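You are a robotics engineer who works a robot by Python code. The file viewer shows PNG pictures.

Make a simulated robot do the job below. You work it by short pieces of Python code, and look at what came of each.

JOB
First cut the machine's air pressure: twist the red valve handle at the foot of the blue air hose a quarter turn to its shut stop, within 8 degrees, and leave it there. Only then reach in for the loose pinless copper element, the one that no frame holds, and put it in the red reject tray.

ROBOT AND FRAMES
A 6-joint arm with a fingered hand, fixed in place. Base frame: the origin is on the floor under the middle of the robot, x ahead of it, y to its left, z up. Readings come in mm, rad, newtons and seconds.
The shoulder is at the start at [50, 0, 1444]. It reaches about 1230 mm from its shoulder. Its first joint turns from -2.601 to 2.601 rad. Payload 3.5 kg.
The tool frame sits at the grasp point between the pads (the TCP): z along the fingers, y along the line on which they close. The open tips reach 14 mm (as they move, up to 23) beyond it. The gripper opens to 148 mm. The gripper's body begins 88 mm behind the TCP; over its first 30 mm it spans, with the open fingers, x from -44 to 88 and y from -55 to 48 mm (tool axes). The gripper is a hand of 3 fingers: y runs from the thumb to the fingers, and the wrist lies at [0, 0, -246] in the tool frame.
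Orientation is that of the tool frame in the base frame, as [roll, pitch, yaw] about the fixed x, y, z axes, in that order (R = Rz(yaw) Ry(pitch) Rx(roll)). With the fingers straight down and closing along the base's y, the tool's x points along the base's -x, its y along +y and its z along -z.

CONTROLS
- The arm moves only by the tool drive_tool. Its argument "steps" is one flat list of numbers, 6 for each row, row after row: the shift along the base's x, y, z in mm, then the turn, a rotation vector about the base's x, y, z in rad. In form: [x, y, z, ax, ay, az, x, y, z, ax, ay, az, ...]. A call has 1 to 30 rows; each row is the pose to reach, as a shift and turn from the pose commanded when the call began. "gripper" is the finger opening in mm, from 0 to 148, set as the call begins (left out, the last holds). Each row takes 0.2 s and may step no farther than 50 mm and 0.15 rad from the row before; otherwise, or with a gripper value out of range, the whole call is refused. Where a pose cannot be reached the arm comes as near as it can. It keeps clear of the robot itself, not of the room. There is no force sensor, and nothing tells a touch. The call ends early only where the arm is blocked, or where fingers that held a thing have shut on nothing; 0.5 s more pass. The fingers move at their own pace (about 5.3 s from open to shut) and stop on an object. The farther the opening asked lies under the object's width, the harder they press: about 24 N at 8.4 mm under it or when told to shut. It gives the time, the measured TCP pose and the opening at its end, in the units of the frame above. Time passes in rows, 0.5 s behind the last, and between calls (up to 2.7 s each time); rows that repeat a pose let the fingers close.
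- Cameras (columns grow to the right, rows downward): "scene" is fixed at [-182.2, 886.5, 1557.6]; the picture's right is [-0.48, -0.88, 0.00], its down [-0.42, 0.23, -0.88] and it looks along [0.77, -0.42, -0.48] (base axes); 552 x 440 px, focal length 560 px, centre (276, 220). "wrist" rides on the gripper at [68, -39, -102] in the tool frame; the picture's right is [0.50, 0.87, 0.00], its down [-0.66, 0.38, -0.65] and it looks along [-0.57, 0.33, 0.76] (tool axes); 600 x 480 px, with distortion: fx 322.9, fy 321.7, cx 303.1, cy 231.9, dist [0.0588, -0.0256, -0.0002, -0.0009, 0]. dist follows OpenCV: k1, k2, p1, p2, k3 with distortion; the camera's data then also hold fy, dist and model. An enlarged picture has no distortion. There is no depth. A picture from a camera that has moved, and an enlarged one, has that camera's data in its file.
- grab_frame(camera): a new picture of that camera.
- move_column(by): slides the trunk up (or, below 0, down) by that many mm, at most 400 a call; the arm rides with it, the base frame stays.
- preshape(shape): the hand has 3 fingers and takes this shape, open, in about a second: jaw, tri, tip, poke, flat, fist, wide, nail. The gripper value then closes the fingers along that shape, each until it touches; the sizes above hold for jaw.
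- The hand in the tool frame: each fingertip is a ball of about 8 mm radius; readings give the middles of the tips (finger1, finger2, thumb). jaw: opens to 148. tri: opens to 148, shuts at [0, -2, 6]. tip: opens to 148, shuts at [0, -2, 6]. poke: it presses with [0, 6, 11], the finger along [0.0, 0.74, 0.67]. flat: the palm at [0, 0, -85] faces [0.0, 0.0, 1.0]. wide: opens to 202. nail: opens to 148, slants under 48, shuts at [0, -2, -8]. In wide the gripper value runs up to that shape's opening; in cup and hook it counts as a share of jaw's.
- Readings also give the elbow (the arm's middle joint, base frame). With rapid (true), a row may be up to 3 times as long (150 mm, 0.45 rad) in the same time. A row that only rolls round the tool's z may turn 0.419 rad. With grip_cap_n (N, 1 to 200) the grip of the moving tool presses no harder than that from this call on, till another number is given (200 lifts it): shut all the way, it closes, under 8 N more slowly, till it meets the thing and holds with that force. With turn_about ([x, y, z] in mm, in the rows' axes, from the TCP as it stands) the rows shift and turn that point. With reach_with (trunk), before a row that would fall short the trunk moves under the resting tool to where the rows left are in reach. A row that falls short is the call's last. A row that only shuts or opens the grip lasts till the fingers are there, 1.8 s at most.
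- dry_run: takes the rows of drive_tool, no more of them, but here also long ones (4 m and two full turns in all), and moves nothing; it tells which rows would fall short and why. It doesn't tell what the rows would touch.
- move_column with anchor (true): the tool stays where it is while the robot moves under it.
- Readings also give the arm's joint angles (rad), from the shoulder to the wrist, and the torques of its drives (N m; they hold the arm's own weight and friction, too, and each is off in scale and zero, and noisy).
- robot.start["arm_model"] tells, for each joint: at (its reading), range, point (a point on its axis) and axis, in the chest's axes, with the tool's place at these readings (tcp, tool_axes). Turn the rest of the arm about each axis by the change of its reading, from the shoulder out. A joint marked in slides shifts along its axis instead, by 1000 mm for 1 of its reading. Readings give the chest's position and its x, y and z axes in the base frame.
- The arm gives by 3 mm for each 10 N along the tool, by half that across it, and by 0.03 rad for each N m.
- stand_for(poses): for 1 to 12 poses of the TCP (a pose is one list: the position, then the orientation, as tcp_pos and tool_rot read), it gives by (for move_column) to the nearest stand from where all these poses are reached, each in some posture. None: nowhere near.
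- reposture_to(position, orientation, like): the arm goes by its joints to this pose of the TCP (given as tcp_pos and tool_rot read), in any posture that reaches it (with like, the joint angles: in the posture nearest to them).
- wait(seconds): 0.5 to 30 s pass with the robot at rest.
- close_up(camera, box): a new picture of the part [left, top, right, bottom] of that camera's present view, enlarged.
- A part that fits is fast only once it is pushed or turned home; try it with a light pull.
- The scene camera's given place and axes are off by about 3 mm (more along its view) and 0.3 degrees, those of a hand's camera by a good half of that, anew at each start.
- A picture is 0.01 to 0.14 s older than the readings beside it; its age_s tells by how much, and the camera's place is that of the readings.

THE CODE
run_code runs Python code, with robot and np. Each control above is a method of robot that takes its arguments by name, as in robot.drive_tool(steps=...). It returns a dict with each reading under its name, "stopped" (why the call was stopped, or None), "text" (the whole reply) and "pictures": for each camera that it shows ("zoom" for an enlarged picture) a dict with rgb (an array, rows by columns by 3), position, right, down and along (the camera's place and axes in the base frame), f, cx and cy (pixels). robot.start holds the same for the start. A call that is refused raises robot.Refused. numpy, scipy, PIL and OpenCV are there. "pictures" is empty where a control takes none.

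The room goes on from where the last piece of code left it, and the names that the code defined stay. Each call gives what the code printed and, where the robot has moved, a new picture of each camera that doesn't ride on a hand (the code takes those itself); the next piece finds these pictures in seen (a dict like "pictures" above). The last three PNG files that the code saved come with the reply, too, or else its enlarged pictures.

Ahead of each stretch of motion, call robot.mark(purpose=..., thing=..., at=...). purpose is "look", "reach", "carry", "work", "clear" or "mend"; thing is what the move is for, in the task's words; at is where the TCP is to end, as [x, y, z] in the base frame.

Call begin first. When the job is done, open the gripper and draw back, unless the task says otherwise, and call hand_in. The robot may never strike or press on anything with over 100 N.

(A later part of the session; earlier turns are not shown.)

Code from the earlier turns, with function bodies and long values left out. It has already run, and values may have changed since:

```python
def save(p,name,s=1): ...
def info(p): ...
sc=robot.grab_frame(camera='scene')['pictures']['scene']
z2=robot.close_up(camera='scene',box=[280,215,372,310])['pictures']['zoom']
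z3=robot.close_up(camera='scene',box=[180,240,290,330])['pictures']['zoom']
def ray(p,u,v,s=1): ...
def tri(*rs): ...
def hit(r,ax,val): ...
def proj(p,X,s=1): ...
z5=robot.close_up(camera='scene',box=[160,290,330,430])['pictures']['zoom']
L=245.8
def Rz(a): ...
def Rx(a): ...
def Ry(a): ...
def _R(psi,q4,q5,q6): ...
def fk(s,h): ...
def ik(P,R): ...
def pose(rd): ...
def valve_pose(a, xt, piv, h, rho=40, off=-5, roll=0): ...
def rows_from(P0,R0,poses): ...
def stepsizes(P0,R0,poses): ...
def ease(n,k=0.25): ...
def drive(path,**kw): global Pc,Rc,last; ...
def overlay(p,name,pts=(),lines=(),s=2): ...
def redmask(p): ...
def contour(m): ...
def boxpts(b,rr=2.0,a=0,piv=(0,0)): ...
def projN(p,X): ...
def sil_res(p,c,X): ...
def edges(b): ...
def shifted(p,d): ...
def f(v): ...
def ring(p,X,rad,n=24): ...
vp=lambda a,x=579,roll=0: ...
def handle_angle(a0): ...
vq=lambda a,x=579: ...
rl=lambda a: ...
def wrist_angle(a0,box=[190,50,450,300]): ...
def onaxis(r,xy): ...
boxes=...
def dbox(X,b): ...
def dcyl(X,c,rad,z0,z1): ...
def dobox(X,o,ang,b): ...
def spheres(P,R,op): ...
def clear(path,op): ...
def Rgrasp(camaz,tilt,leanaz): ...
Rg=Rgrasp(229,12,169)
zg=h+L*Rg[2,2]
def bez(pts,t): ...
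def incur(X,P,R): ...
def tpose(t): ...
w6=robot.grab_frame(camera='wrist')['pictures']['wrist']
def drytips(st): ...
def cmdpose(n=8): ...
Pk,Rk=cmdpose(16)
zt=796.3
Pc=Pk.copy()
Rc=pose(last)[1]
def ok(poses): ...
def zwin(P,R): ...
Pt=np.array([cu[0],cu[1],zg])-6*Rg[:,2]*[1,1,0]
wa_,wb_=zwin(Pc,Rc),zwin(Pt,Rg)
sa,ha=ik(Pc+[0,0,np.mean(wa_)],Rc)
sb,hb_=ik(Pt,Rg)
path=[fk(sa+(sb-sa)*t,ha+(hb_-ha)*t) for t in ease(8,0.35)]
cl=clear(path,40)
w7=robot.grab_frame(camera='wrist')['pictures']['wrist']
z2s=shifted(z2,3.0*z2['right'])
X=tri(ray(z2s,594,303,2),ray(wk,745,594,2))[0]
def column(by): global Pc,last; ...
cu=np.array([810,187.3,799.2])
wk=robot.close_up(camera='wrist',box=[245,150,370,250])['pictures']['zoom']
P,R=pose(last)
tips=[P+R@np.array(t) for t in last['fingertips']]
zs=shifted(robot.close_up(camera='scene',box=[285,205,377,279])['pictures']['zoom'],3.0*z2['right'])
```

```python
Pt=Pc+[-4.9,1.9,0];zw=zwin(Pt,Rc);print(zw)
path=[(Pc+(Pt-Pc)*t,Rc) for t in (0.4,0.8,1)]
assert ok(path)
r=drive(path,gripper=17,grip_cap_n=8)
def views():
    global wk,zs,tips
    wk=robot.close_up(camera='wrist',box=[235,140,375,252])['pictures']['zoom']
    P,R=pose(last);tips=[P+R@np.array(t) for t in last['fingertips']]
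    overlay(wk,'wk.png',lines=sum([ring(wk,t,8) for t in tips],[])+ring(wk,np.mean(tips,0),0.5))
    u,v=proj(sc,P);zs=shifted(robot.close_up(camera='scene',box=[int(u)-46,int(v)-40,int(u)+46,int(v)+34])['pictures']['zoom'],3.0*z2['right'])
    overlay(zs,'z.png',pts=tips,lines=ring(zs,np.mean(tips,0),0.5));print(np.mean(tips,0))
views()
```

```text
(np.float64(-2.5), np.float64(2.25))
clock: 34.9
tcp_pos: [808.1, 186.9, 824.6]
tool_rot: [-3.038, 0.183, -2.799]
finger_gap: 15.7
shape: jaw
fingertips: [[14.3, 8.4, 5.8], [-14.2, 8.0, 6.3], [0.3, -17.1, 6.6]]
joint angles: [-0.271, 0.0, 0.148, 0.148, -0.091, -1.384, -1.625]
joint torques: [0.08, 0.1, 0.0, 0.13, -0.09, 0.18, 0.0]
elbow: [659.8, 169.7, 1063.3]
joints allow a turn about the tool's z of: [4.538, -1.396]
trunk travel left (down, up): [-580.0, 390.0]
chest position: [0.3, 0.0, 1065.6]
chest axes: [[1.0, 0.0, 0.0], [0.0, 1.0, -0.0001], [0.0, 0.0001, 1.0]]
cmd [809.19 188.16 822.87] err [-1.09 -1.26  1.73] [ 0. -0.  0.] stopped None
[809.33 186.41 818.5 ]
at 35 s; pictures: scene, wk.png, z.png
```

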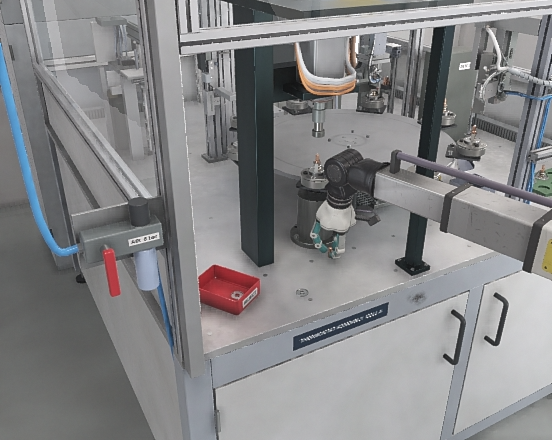

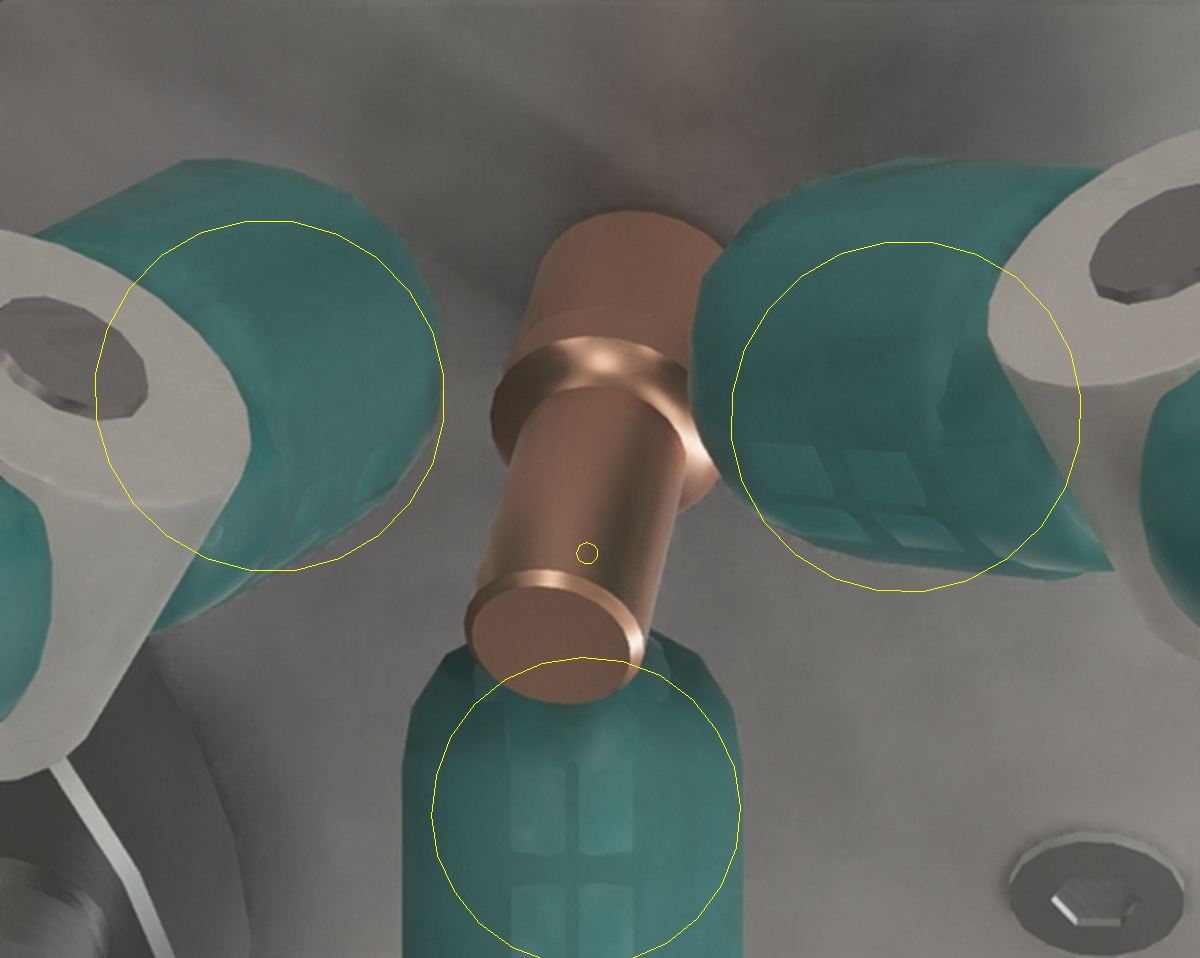

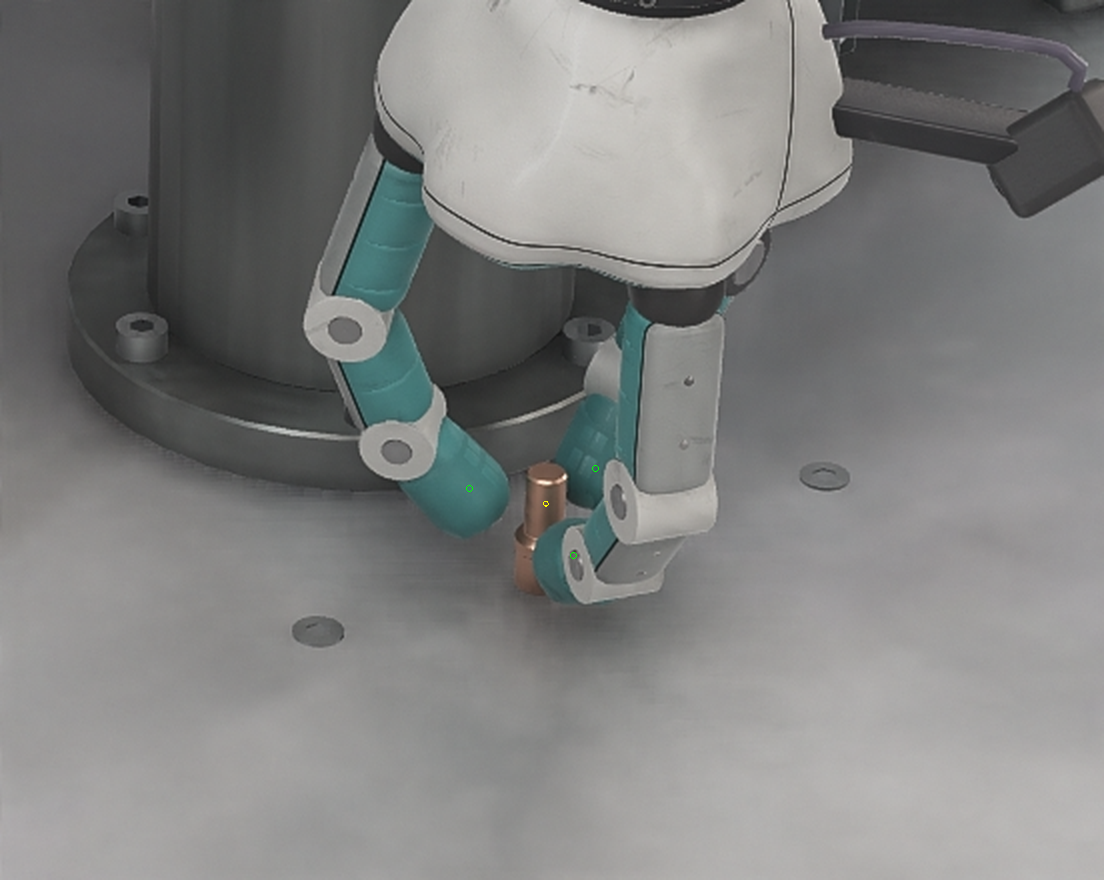

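```python
r=drive([(Pc,Rc)],gripper=0,grip_cap_n=6)
views()
z3s=shifted(z3,2.0*z2['right'])
tb=hit(ray(z3s,572,738,2),2,799.3);tr_=onaxis(ray(z3s,572,603,2),tb[:2]);print('tray',tb,tr_)
zr=tr_[2]
cs=[hit(ray(z3s,*uv,2),2,zr) for uv in [(572,607),(806,381),(348,234),(200,473)]];print(cs)
print('washer',hit(ray(z3s,575,537,2),2,806))
print('col',[hit(ray(z3s,*uv,2),2,799.3) for uv in [(783,267),(936,224),(614,92)]])
```

```text
clock: 36.1
tcp_pos: [808.1, 186.9, 824.5]
tool_rot: [-3.038, 0.183, -2.799]
finger_gap: 5.4
shape: jaw
fingertips: [[8.5, 5.2, 5.1], [-9.2, 5.0, 5.2], [0.3, -11.8, 5.9]]
joint angles: [-0.271, 0.0, 0.148, 0.148, -0.091, -1.384, -1.625]
joint torques: [0.05, 0.09, 0.18, 0.33, -0.12, 0.21, 0.0]
elbow: [659.8, 169.7, 1063.3]
joints allow a turn about the tool's z of: [4.538, -1.396]
trunk travel left (down, up): [-580.0, 390.0]
chest position: [0.4, 0.0, 1065.6]
chest axes: [[1.0, 0.0, 0.0], [0.0, 1.0, -0.0001], [0.0, 0.0001, 1.0]]
cmd [809.19 188.16 822.87] err [-1.09 -1.26  1.63] [ 0. -0.  0.] stopped None
[809.5  186.24 819.3 ]
tray [706.77 496.09 799.3 ] [706.29 494.97 836.13]
[array([704.97, 495.58, 836.13]), array([757.69, 411.09, 836.13]), array([866.42, 479.8 , 836.13]), array([790.69, 548.18, 836.13])]
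washer [766.05 467.34 806.  ]
col [array([853.45, 368.87, 799.3 ]), array([852.55, 325.52, 799.3 ]), array([950.22, 369.9 , 799.3 ])]
at 36 s; pictures: scene, wk.png, z.png
```

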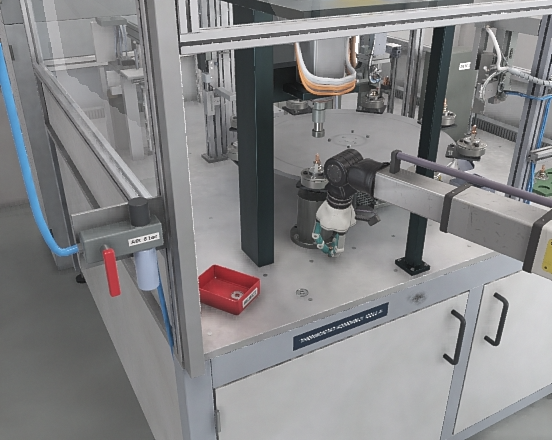

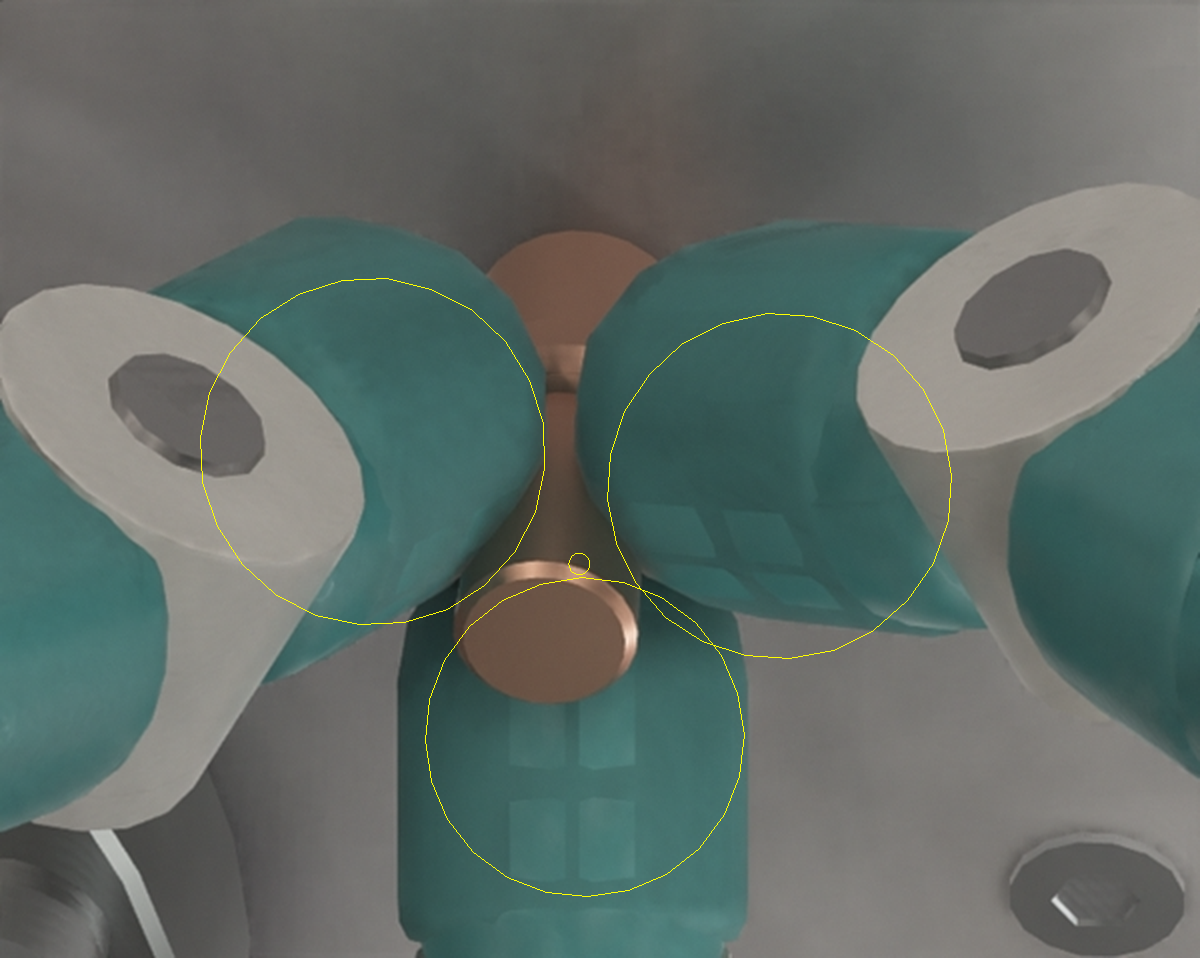

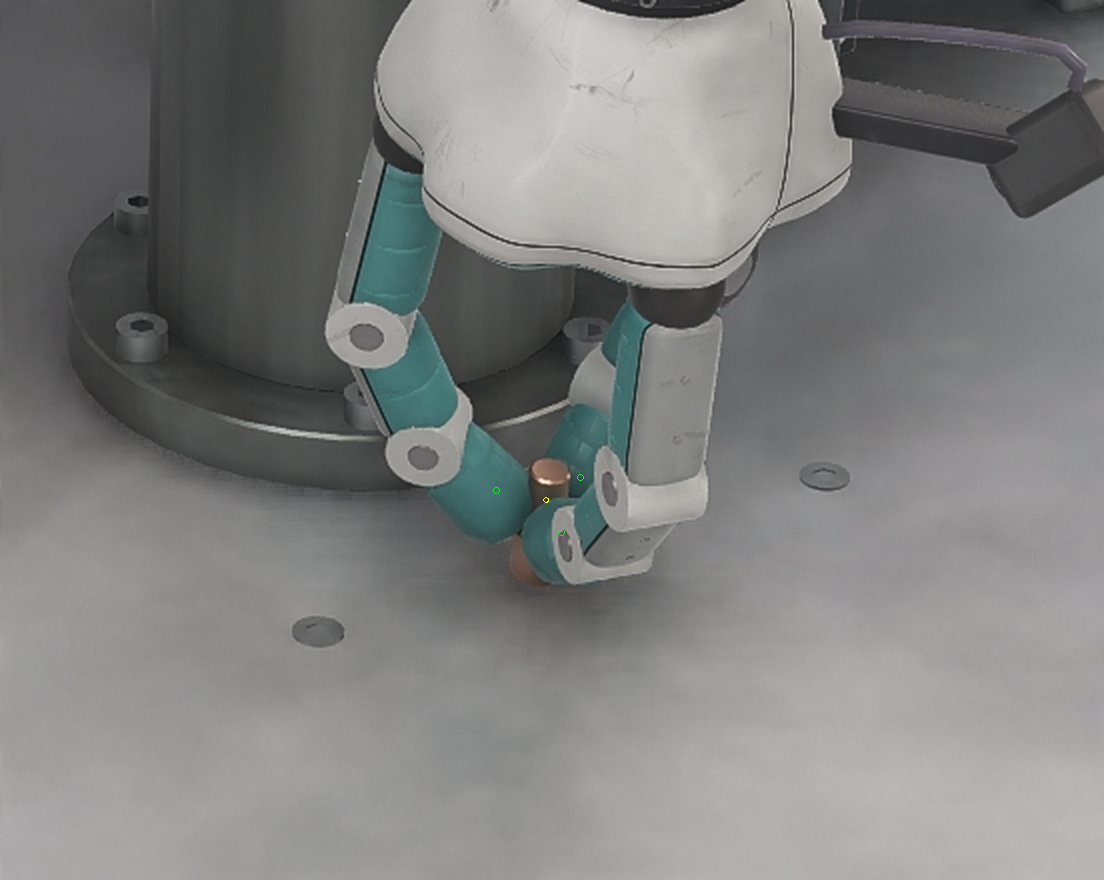

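```python
tgt=np.array([793.,495.])
robot.mark(purpose='carry',thing='loose pinless copper element',at=[793,495,829])
r=column(66)
views()
dsh=np.array([-15,8.]);boxes['table']=(625,2000,-900,645,0,800);boxes['col']=(850,955,322,372,789,1500);boxes['head']=(850,1000,60,250,1185,1500)
Rv=Rgrasp(229,0,169)
zw=zwin(Pc,Rc);hh=ik(Pc+[0,0,np.mean(zw)],Rc)[1];print(zw,hh)
A=Pc[:2].copy();B=tgt+[1.1,1.0]
def cpose(t):
    xy=bez([A,A+[-60,70],B+[-60,-90],B],t);u=np.clip((t-0.5)/0.5,0,1);u=3*u*u-2*u**3
    R=Rgrasp(229,12*(1-u),169);return np.r_[xy,hh+L*R[2,2]],R
path=[cpose(t) for t in ease(16,0.3)]
print(np.array([p for p,_ in path]),stepsizes(Pc,Rc,path),clear(path,8),ok(path),zwin(*path[-1]),zwin(*path[8]))
```

```text
clock: 37.5
tcp_pos: [808.3, 187.5, 889.8]
tool_rot: [-3.04, 0.182, -2.798]
finger_gap: 5.5
shape: jaw
fingertips: [[8.5, 5.2, 5.1], [-9.2, 5.0, 5.2], [0.1, -9.8, 5.9]]
joint angles: [-0.271, 0.0, 0.148, 0.148, -0.091, -1.384, -1.625]
joint torques: [0.04, 0.09, -0.27, -0.14, -0.11, 0.24, 0.0]
elbow: [660.5, 170.6, 1129.1]
trunk travel left (down, up): [-646.0, 324.0]
chest position: [0.0, 0.6, 1130.6]
chest axes: [[1.0, 0.0, 0.0], [0.0, 1.0, -0.0001], [0.0, 0.0001, 1.0]]
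[809.54 187.5  884.54]
(np.float64(-3.0), np.float64(2.75)) 1129.1748339328487
[[807.53 190.13 888.75]
 [802.68 196.28 888.75]
 [795.09 207.28 888.75]
 [785.5  224.1  888.75]
 [775.02 247.85 888.75]
 [766.24 275.32 888.75]
 [760.07 304.42 888.75]
 [756.64 334.58 888.75]
 [756.08 365.21 887.88]
 [758.51 395.75 886.08]
 [764.06 425.6  884.45]
 [772.22 452.46 883.62]
 [780.6  472.28 883.4 ]
 [787.72 485.73 883.38]
 [792.45 493.48 883.37]
 [794.1  496.   883.37]] (np.float64(30.68335201279217), 0.05481166452489783) {'table': 67, 'post': 78, 'bar': 54, 'valve': 138, 'dpost': 62, 'col': 52, 'guard': 174, 'head': 42, 'anvil': 42, 'flange': 73, 'ram': 74, 'plate': 31, 'tray': 35} True (np.float64(-1.25), np.float64(2.25)) (np.float64(-2.25), np.float64(2.5))
at 37 s; pictures: scene, wk.png, z.png
```

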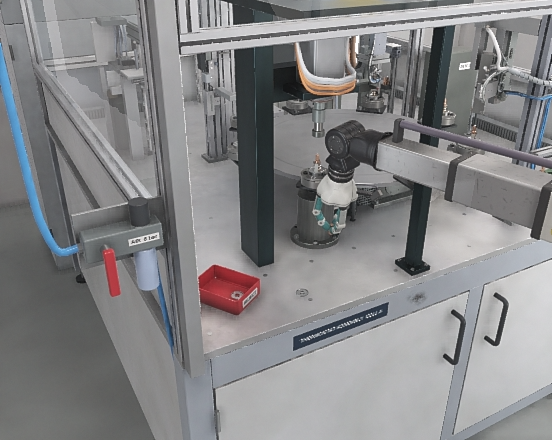

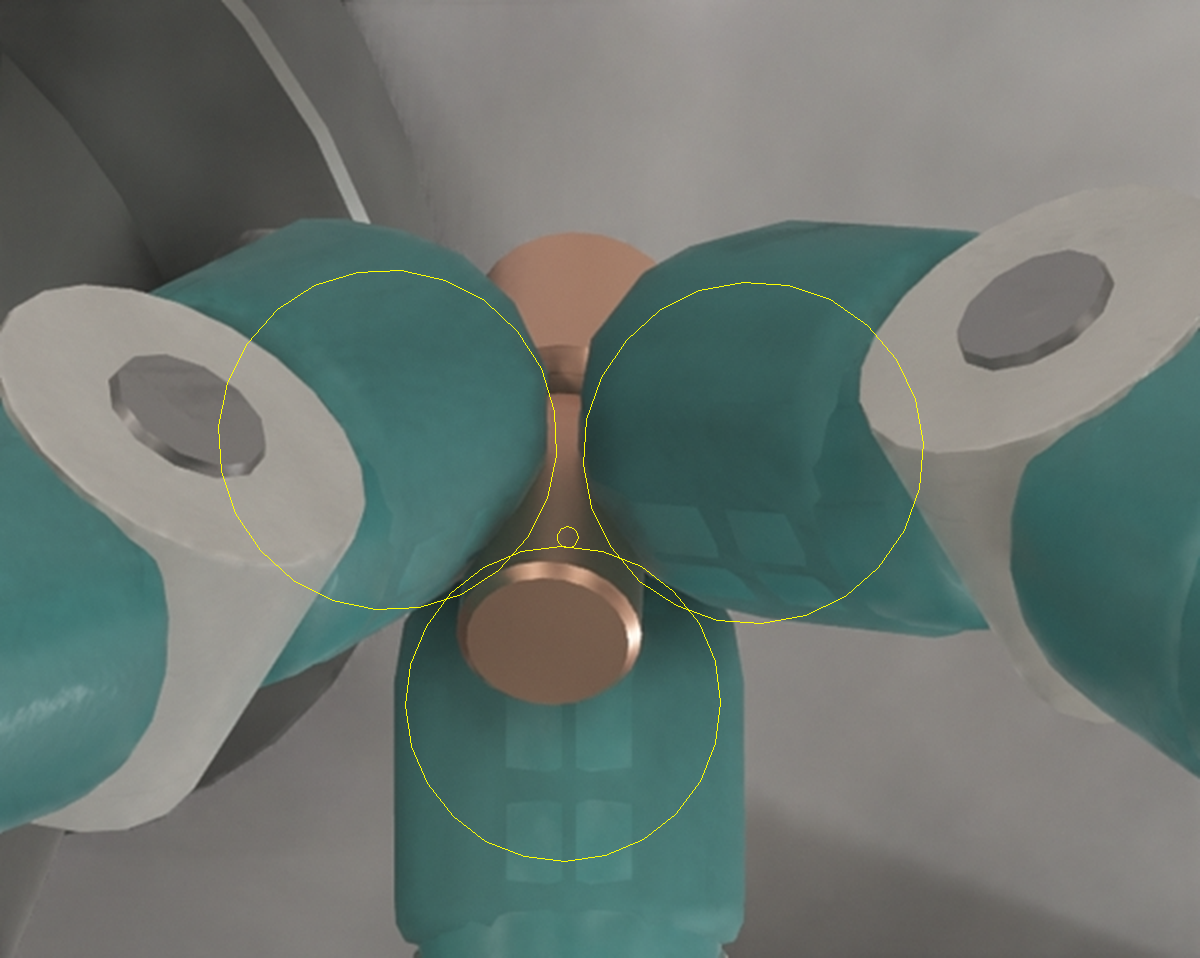

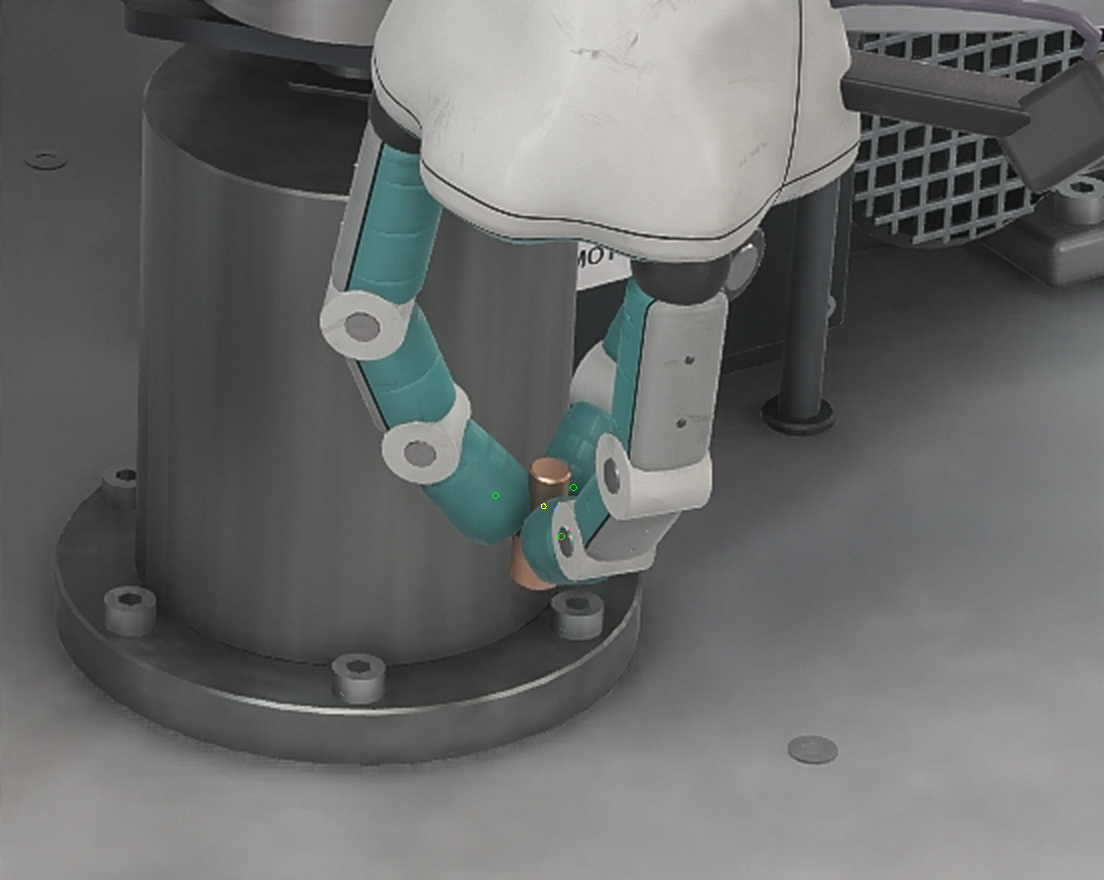

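```python
hh+=0.3
path=[cpose(t) for t in ease(16,0.3)]
assert ok(path)
r=drive(path)
w8=robot.grab_frame(camera='wrist')['pictures']['wrist']
P,R=pose(last)
rim=[np.array([*c,837.]) for c in [(705,495.6),(757.7,411),(866.4,480),(813.7,564.3)]]
overlay(w8,'w.png',pts=[[P[0],P[1],802]],lines=list(zip(rim,rim[1:]+rim[:1])))
zt_=shifted(robot.close_up(camera='scene',box=[170,215,295,325])['pictures']['zoom'],2*z2['right']);overlay(zt_,'z.png',pts=[[P[0],P[1],802],P+25*R[:,2]])
wk=robot.close_up(camera='wrist',box=[150,20,500,300])['pictures']['zoom'];save(wk,'wk.png',2)
```

```text
clock: 41.1
tcp_pos: [793.3, 495.0, 885.5]
tool_rot: [3.138, 0.001, -2.812]
finger_gap: 5.8
shape: jaw
fingertips: [[8.5, 5.2, 5.1], [-9.2, 5.0, 5.2], [0.1, -9.8, 5.9]]
joint angles: [-0.586, 0.0, 0.227, 0.227, 0.003, -1.567, -1.312]
joint torques: [-0.28, 0.09, -0.23, -0.09, 0.01, 0.06, 0.01]
elbow: [712.6, 437.5, 1131.0]
joints allow a turn about the tool's z of: [4.189, -1.571]
trunk travel left (down, up): [-646.0, 324.0]
chest position: [0.0, 0.7, 1130.9]
chest axes: [[1.0, 0.0, 0.0], [0.0, 1.0, -0.0002], [0.0, 0.0002, 1.0]]
cmd [794.1  496.   883.67] err [-0.8  -1.    1.83] [ 0.  0. -0.] stopped None
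at 41 s; pictures: scene, w.png, z.png, wk.png
```

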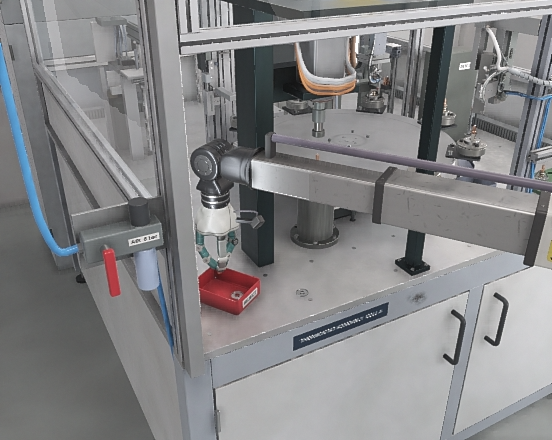

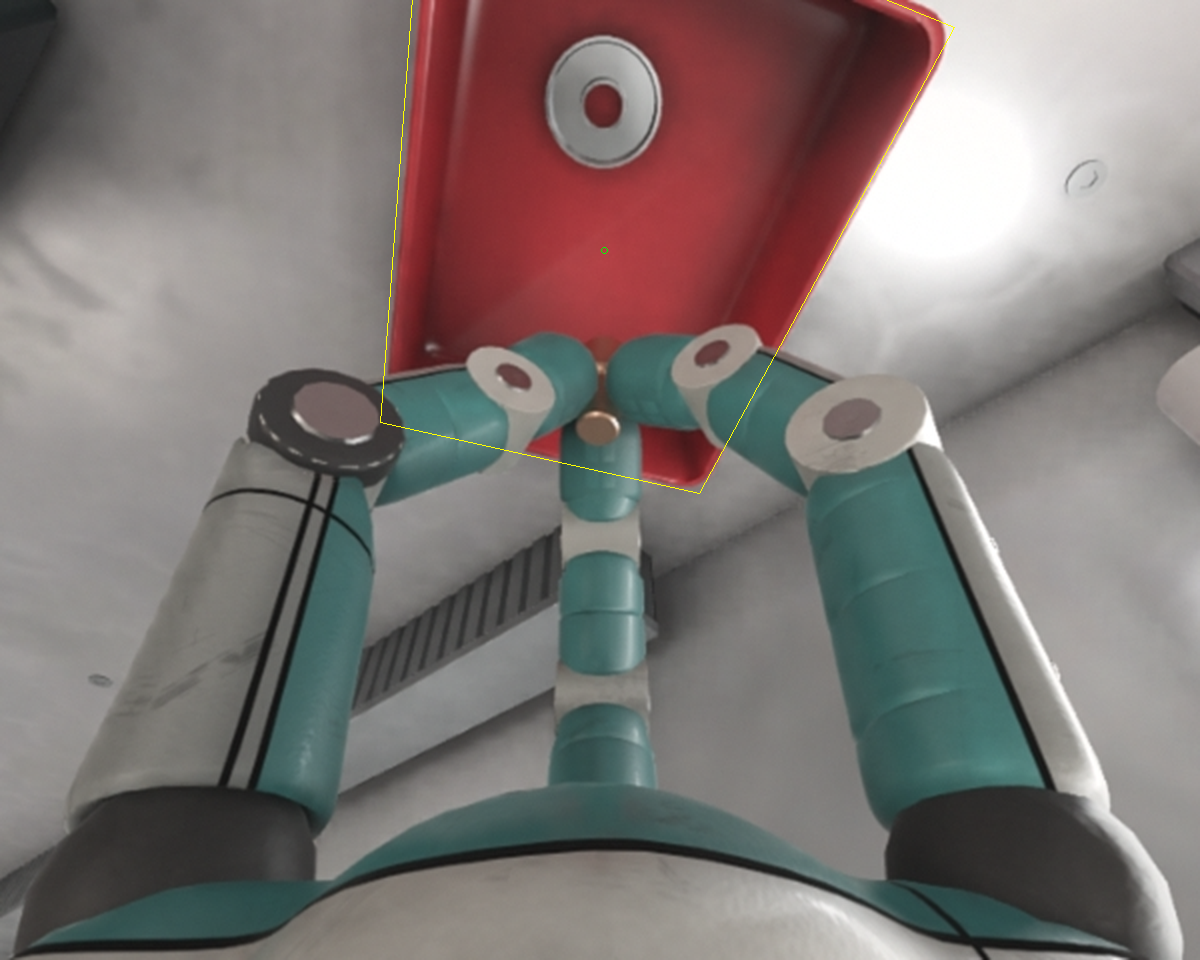

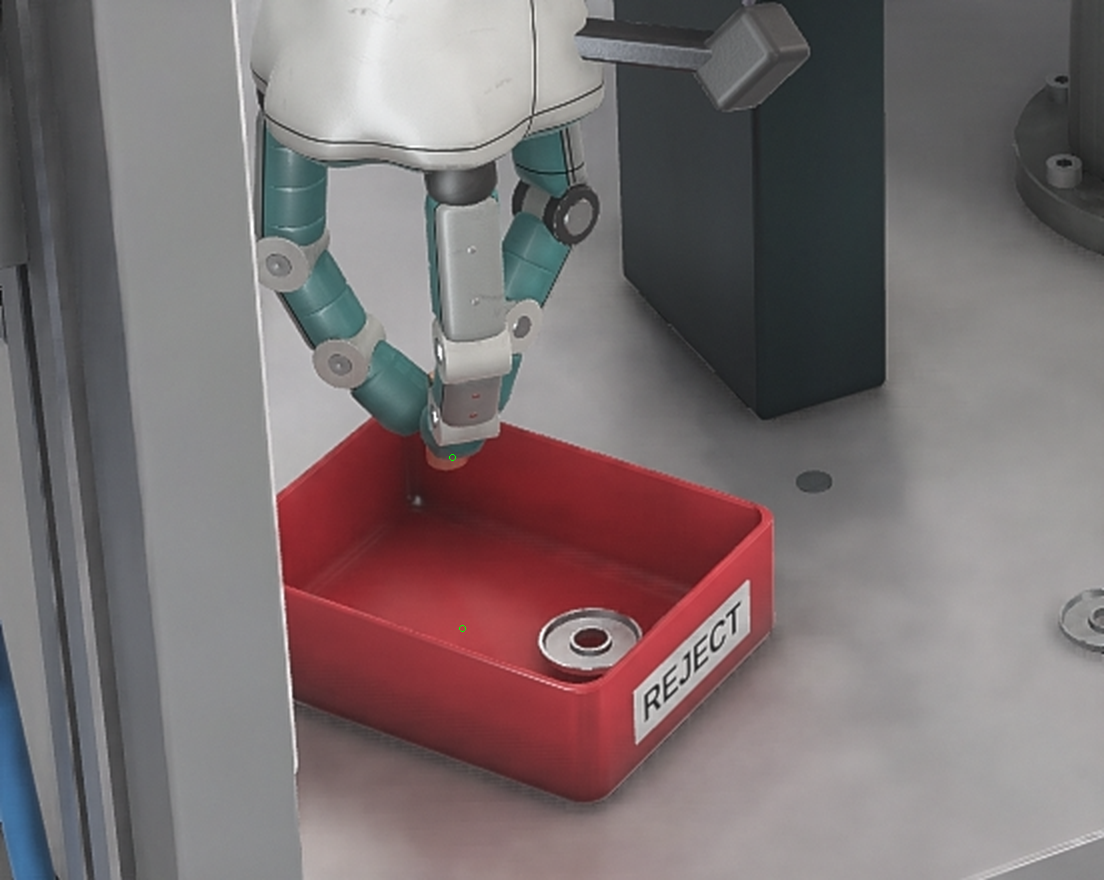

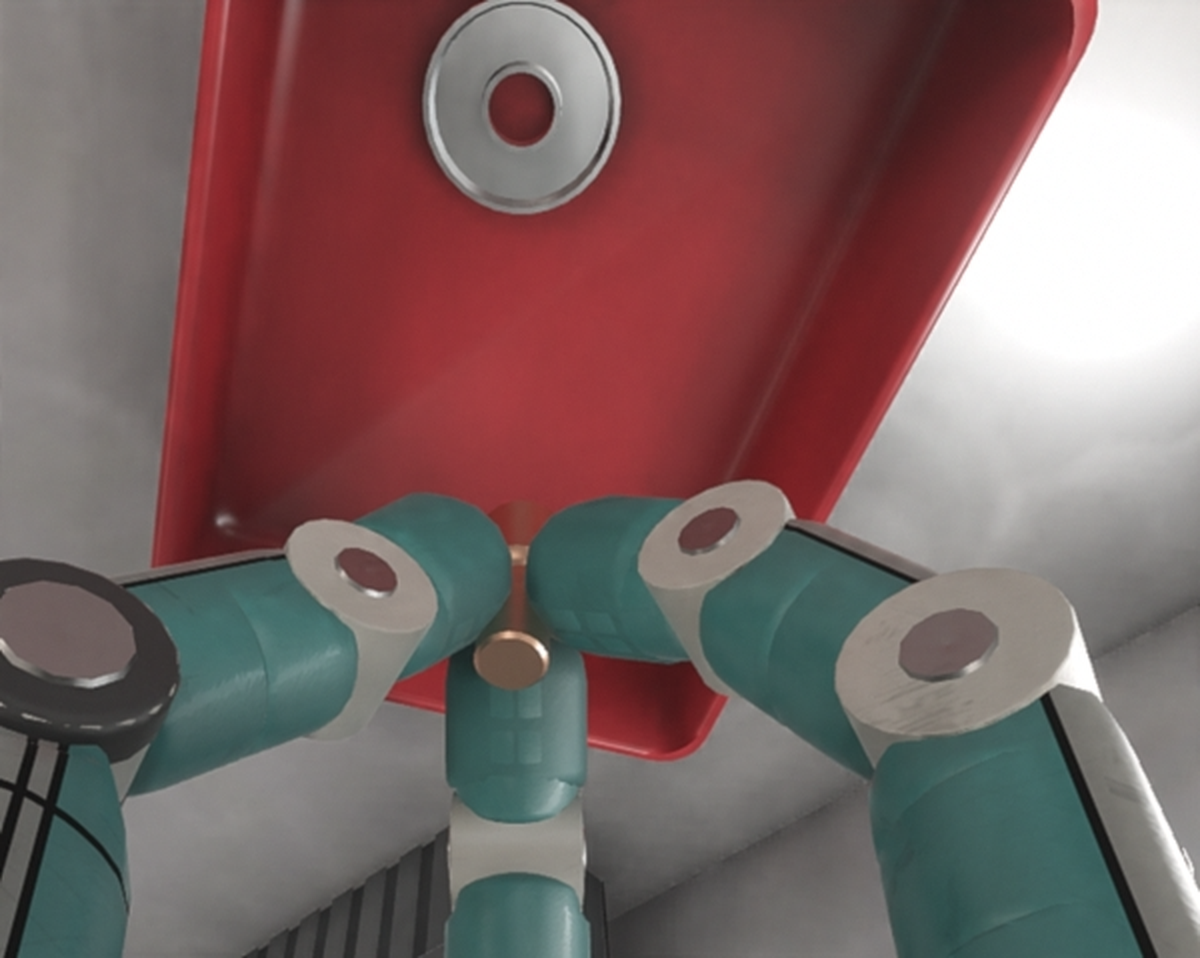

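```python
a_=tri(ray(zt_,591,637,2),ray(wk,522,106,2));b_=tri(ray(z2s,331,714,2),ray(w6,765,593,2));c_=tri(ray(shifted(z5,2*z2['right']),331,274,2),ray(w8,1086,179,2))
print('tray washer top',a_,'table washer top',b_,'screw',c_)
fl=float(np.clip(799.3+a_[0][2]-b_[0][2],801.3,803.3));print('floor',fl)
dn=round(fl+24.5-885.3,1)
r=column(dn)
views()
w9=robot.grab_frame(camera='wrist')['pictures']['wrist'];save(w9,'w.png',2)
```

```text
tray washer top (array([768.31, 466.15, 804.97]), [0.2, 0.2]) table washer top (array([712.09, 327.47, 799.73]), [0.1, 0.1]) screw (array([681.84, 570.06, 797.1 ]), [0.1, 0.1])
floor 803.3
clock: 42.3
tcp_pos: [793.5, 496.2, 827.2]
tool_rot: [3.137, 0.002, -2.812]
finger_gap: 6.2
shape: jaw
fingertips: [[8.5, 5.2, 5.1], [-9.2, 5.0, 5.2], [0.0, -10.5, 4.9]]
joint angles: [-0.586, 0.0, 0.227, 0.227, 0.003, -1.567, -1.312]
joint torques: [0.21, 0.09, -0.06, 0.02, -0.01, -0.08, 0.01]
elbow: [710.7, 439.9, 1072.8]
trunk travel left (down, up): [-588.0, 382.0]
chest position: [-0.6, 0.0, 1073.4]
chest axes: [[1.0, 0.0, 0.0001], [0.0, 1.0, -0.0001], [-0.0001, 0.0001, 1.0]]
[793.76 496.21 822.13]
at 42 s; pictures: scene, wk.png, z.png, w.png
```

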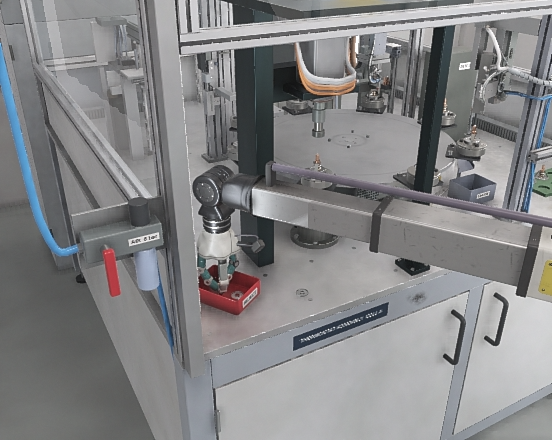

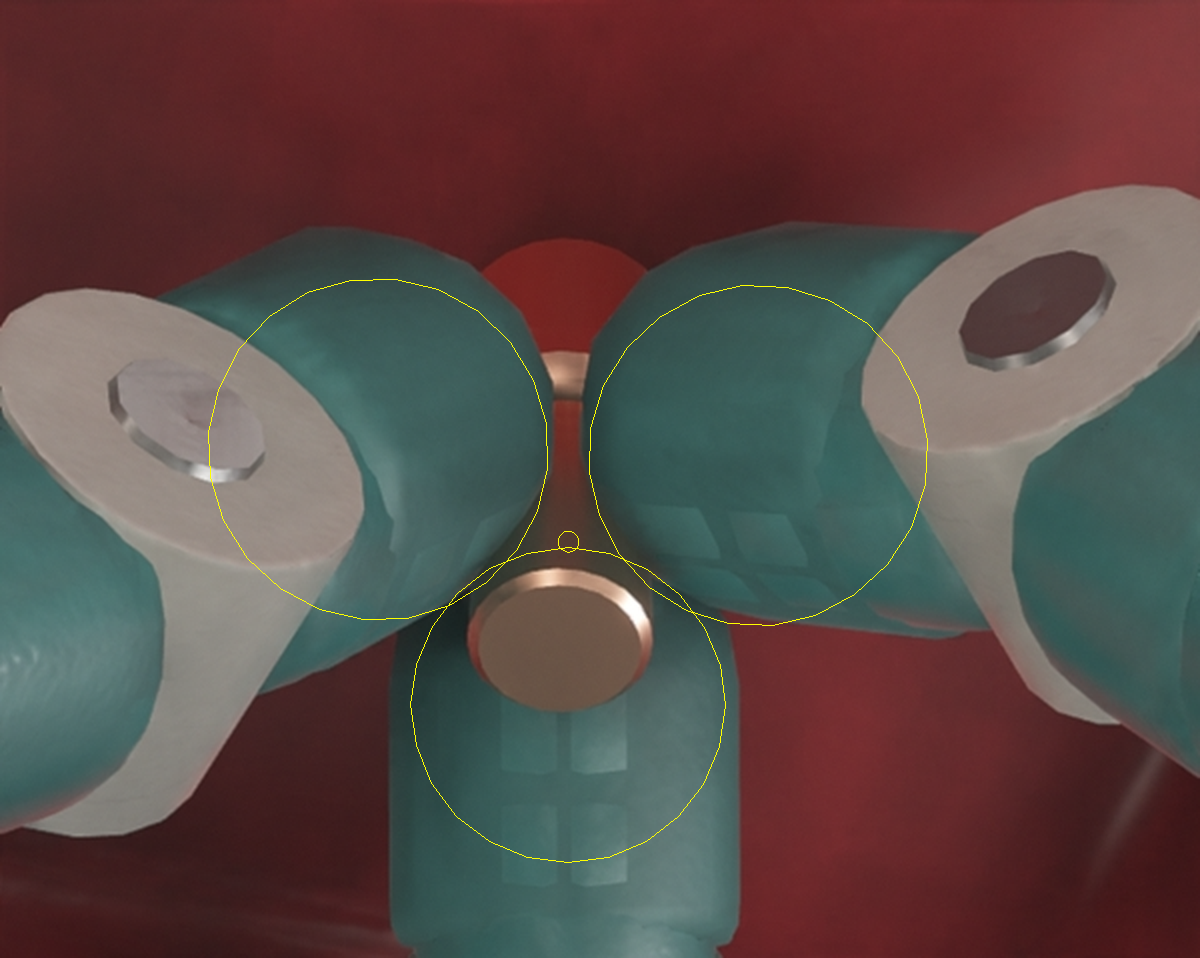

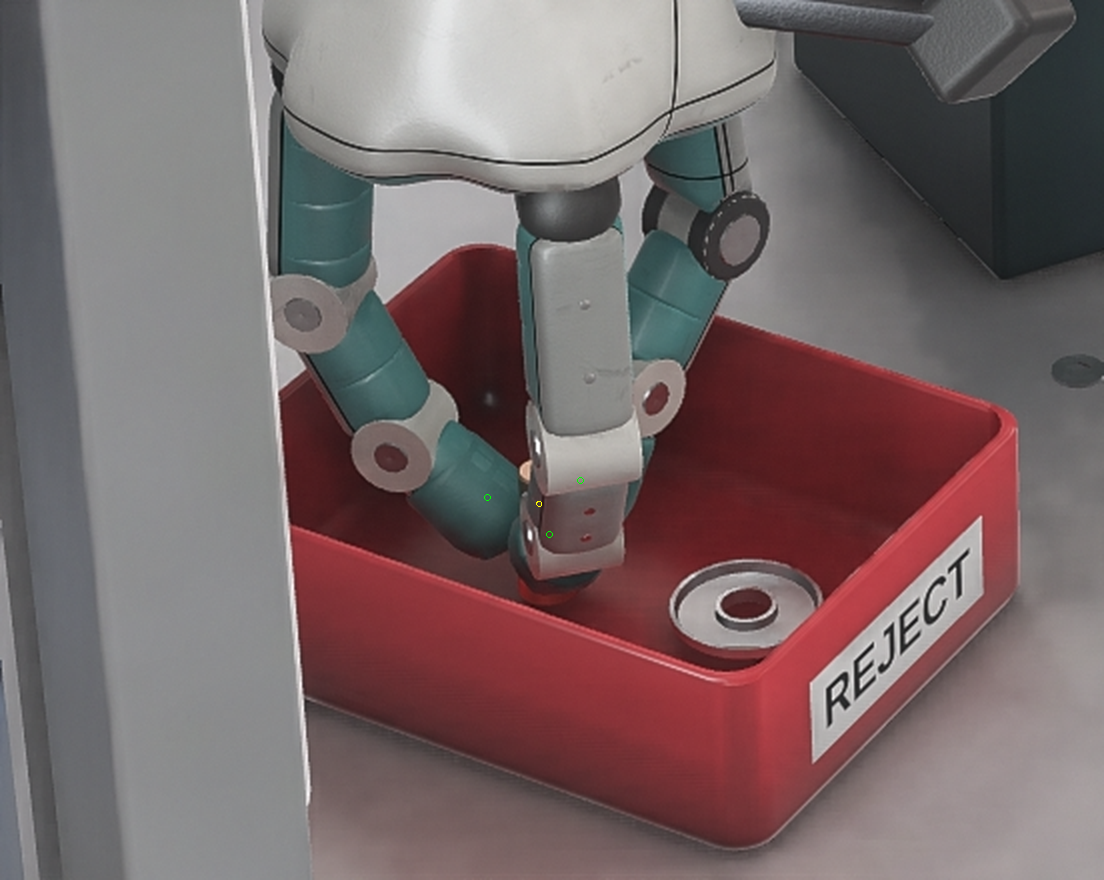

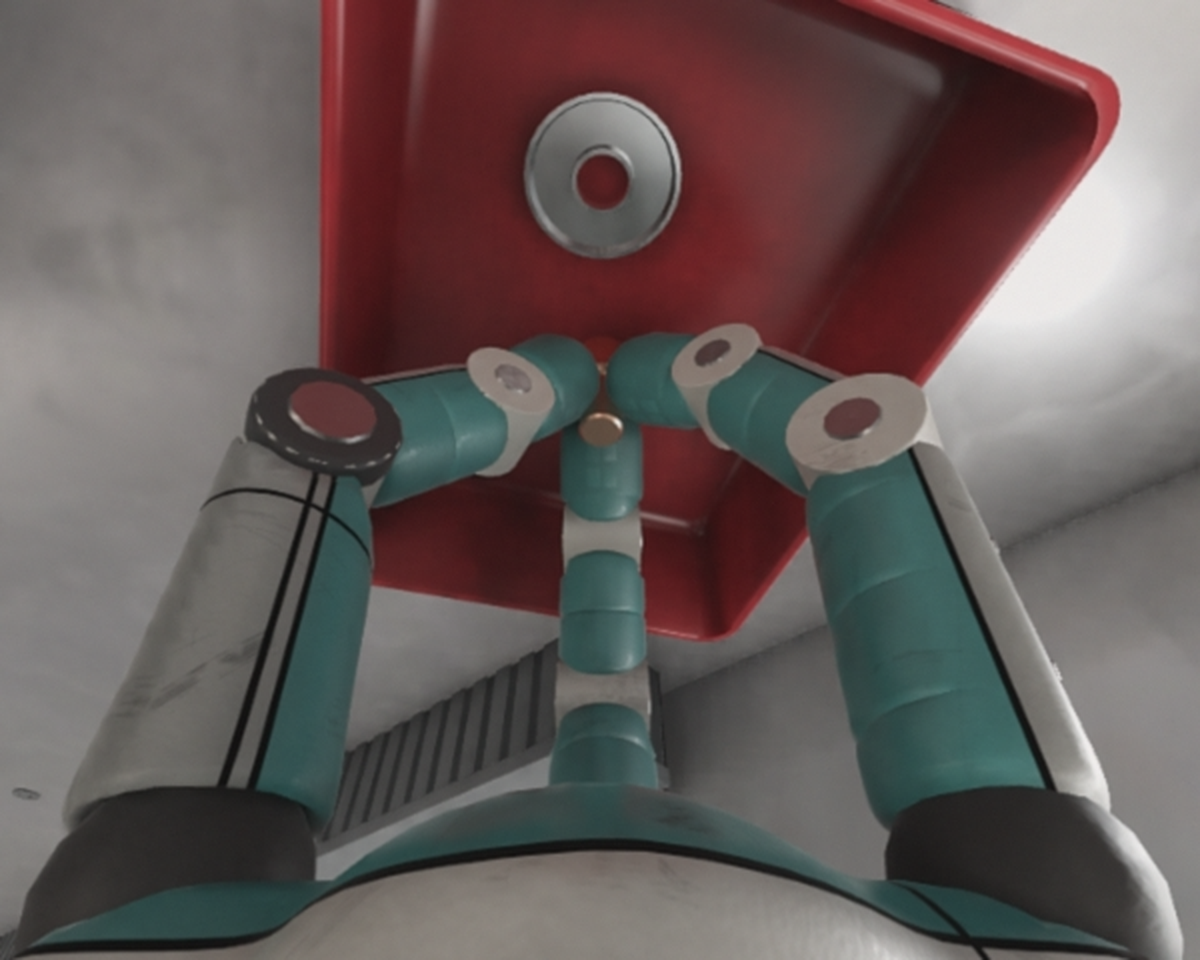

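```python
robot.mark(purpose='clear',thing='loose pinless copper element',at=[793,496,887])
r=drive([(Pc,Rc)],gripper=22)
w9=robot.grab_frame(camera='wrist')['pictures']['wrist'];save(w9,'w9.png')
assert last['finger_gap']>17
r=column(60)
w10=robot.grab_frame(camera='wrist')['pictures']['wrist'];save(w10,'w.png',2)
z=robot.close_up(camera='scene',box=[180,240,290,330])['pictures']['zoom'];save(z,'z.png',2)
```

```text
clock: 43.7
tcp_pos: [793.6, 496.1, 827.0]
tool_rot: [3.138, 0.001, -2.812]
finger_gap: 22.2
shape: jaw
fingertips: [[16.5, 10.3, 6.2], [-17.3, 9.5, 5.7], [-0.1, -19.7, 6.0]]
joint angles: [-0.586, 0.0, 0.227, 0.227, 0.003, -1.567, -1.312]
joint torques: [0.02, 0.1, -0.3, -0.11, 0.01, 0.0, 0.01]
elbow: [710.7, 439.9, 1072.8]
joints allow a turn about the tool's z of: [4.189, -1.571]
trunk travel left (down, up): [-588.0, 382.0]
chest position: [-0.5, 0.1, 1073.4]
chest axes: [[1.0, 0.0, 0.0], [0.0, 1.0, -0.0001], [0.0, 0.0001, 1.0]]
cmd [794.1  496.   826.17] err [-0.5   0.1   0.83] [ 0.  0. -0.] stopped None
clock: 45.0
tcp_pos: [793.0, 495.2, 887.3]
tool_rot: [3.138, 0.001, -2.812]
finger_gap: 22.3
shape: jaw
fingertips: [[16.3, 9.3, 6.0], [-17.3, 9.5, 5.7], [-0.1, -19.7, 6.0]]
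joint angles: [-0.586, 0.0, 0.225, 0.225, 0.003, -1.567, -1.312]
joint torques: [0.22, 0.09, 0.02, 0.22, 0.01, -0.03, 0.01]
elbow: [710.8, 437.1, 1131.8]
trunk travel left (down, up): [-648.0, 322.0]
chest position: [0.1, -1.3, 1132.7]
chest axes: [[1.0, 0.0, -0.0001], [0.0, 1.0, -0.0002], [0.0001, 0.0002, 1.0]]
at 45 s; pictures: scene, w9.png, w.png, z.png
```

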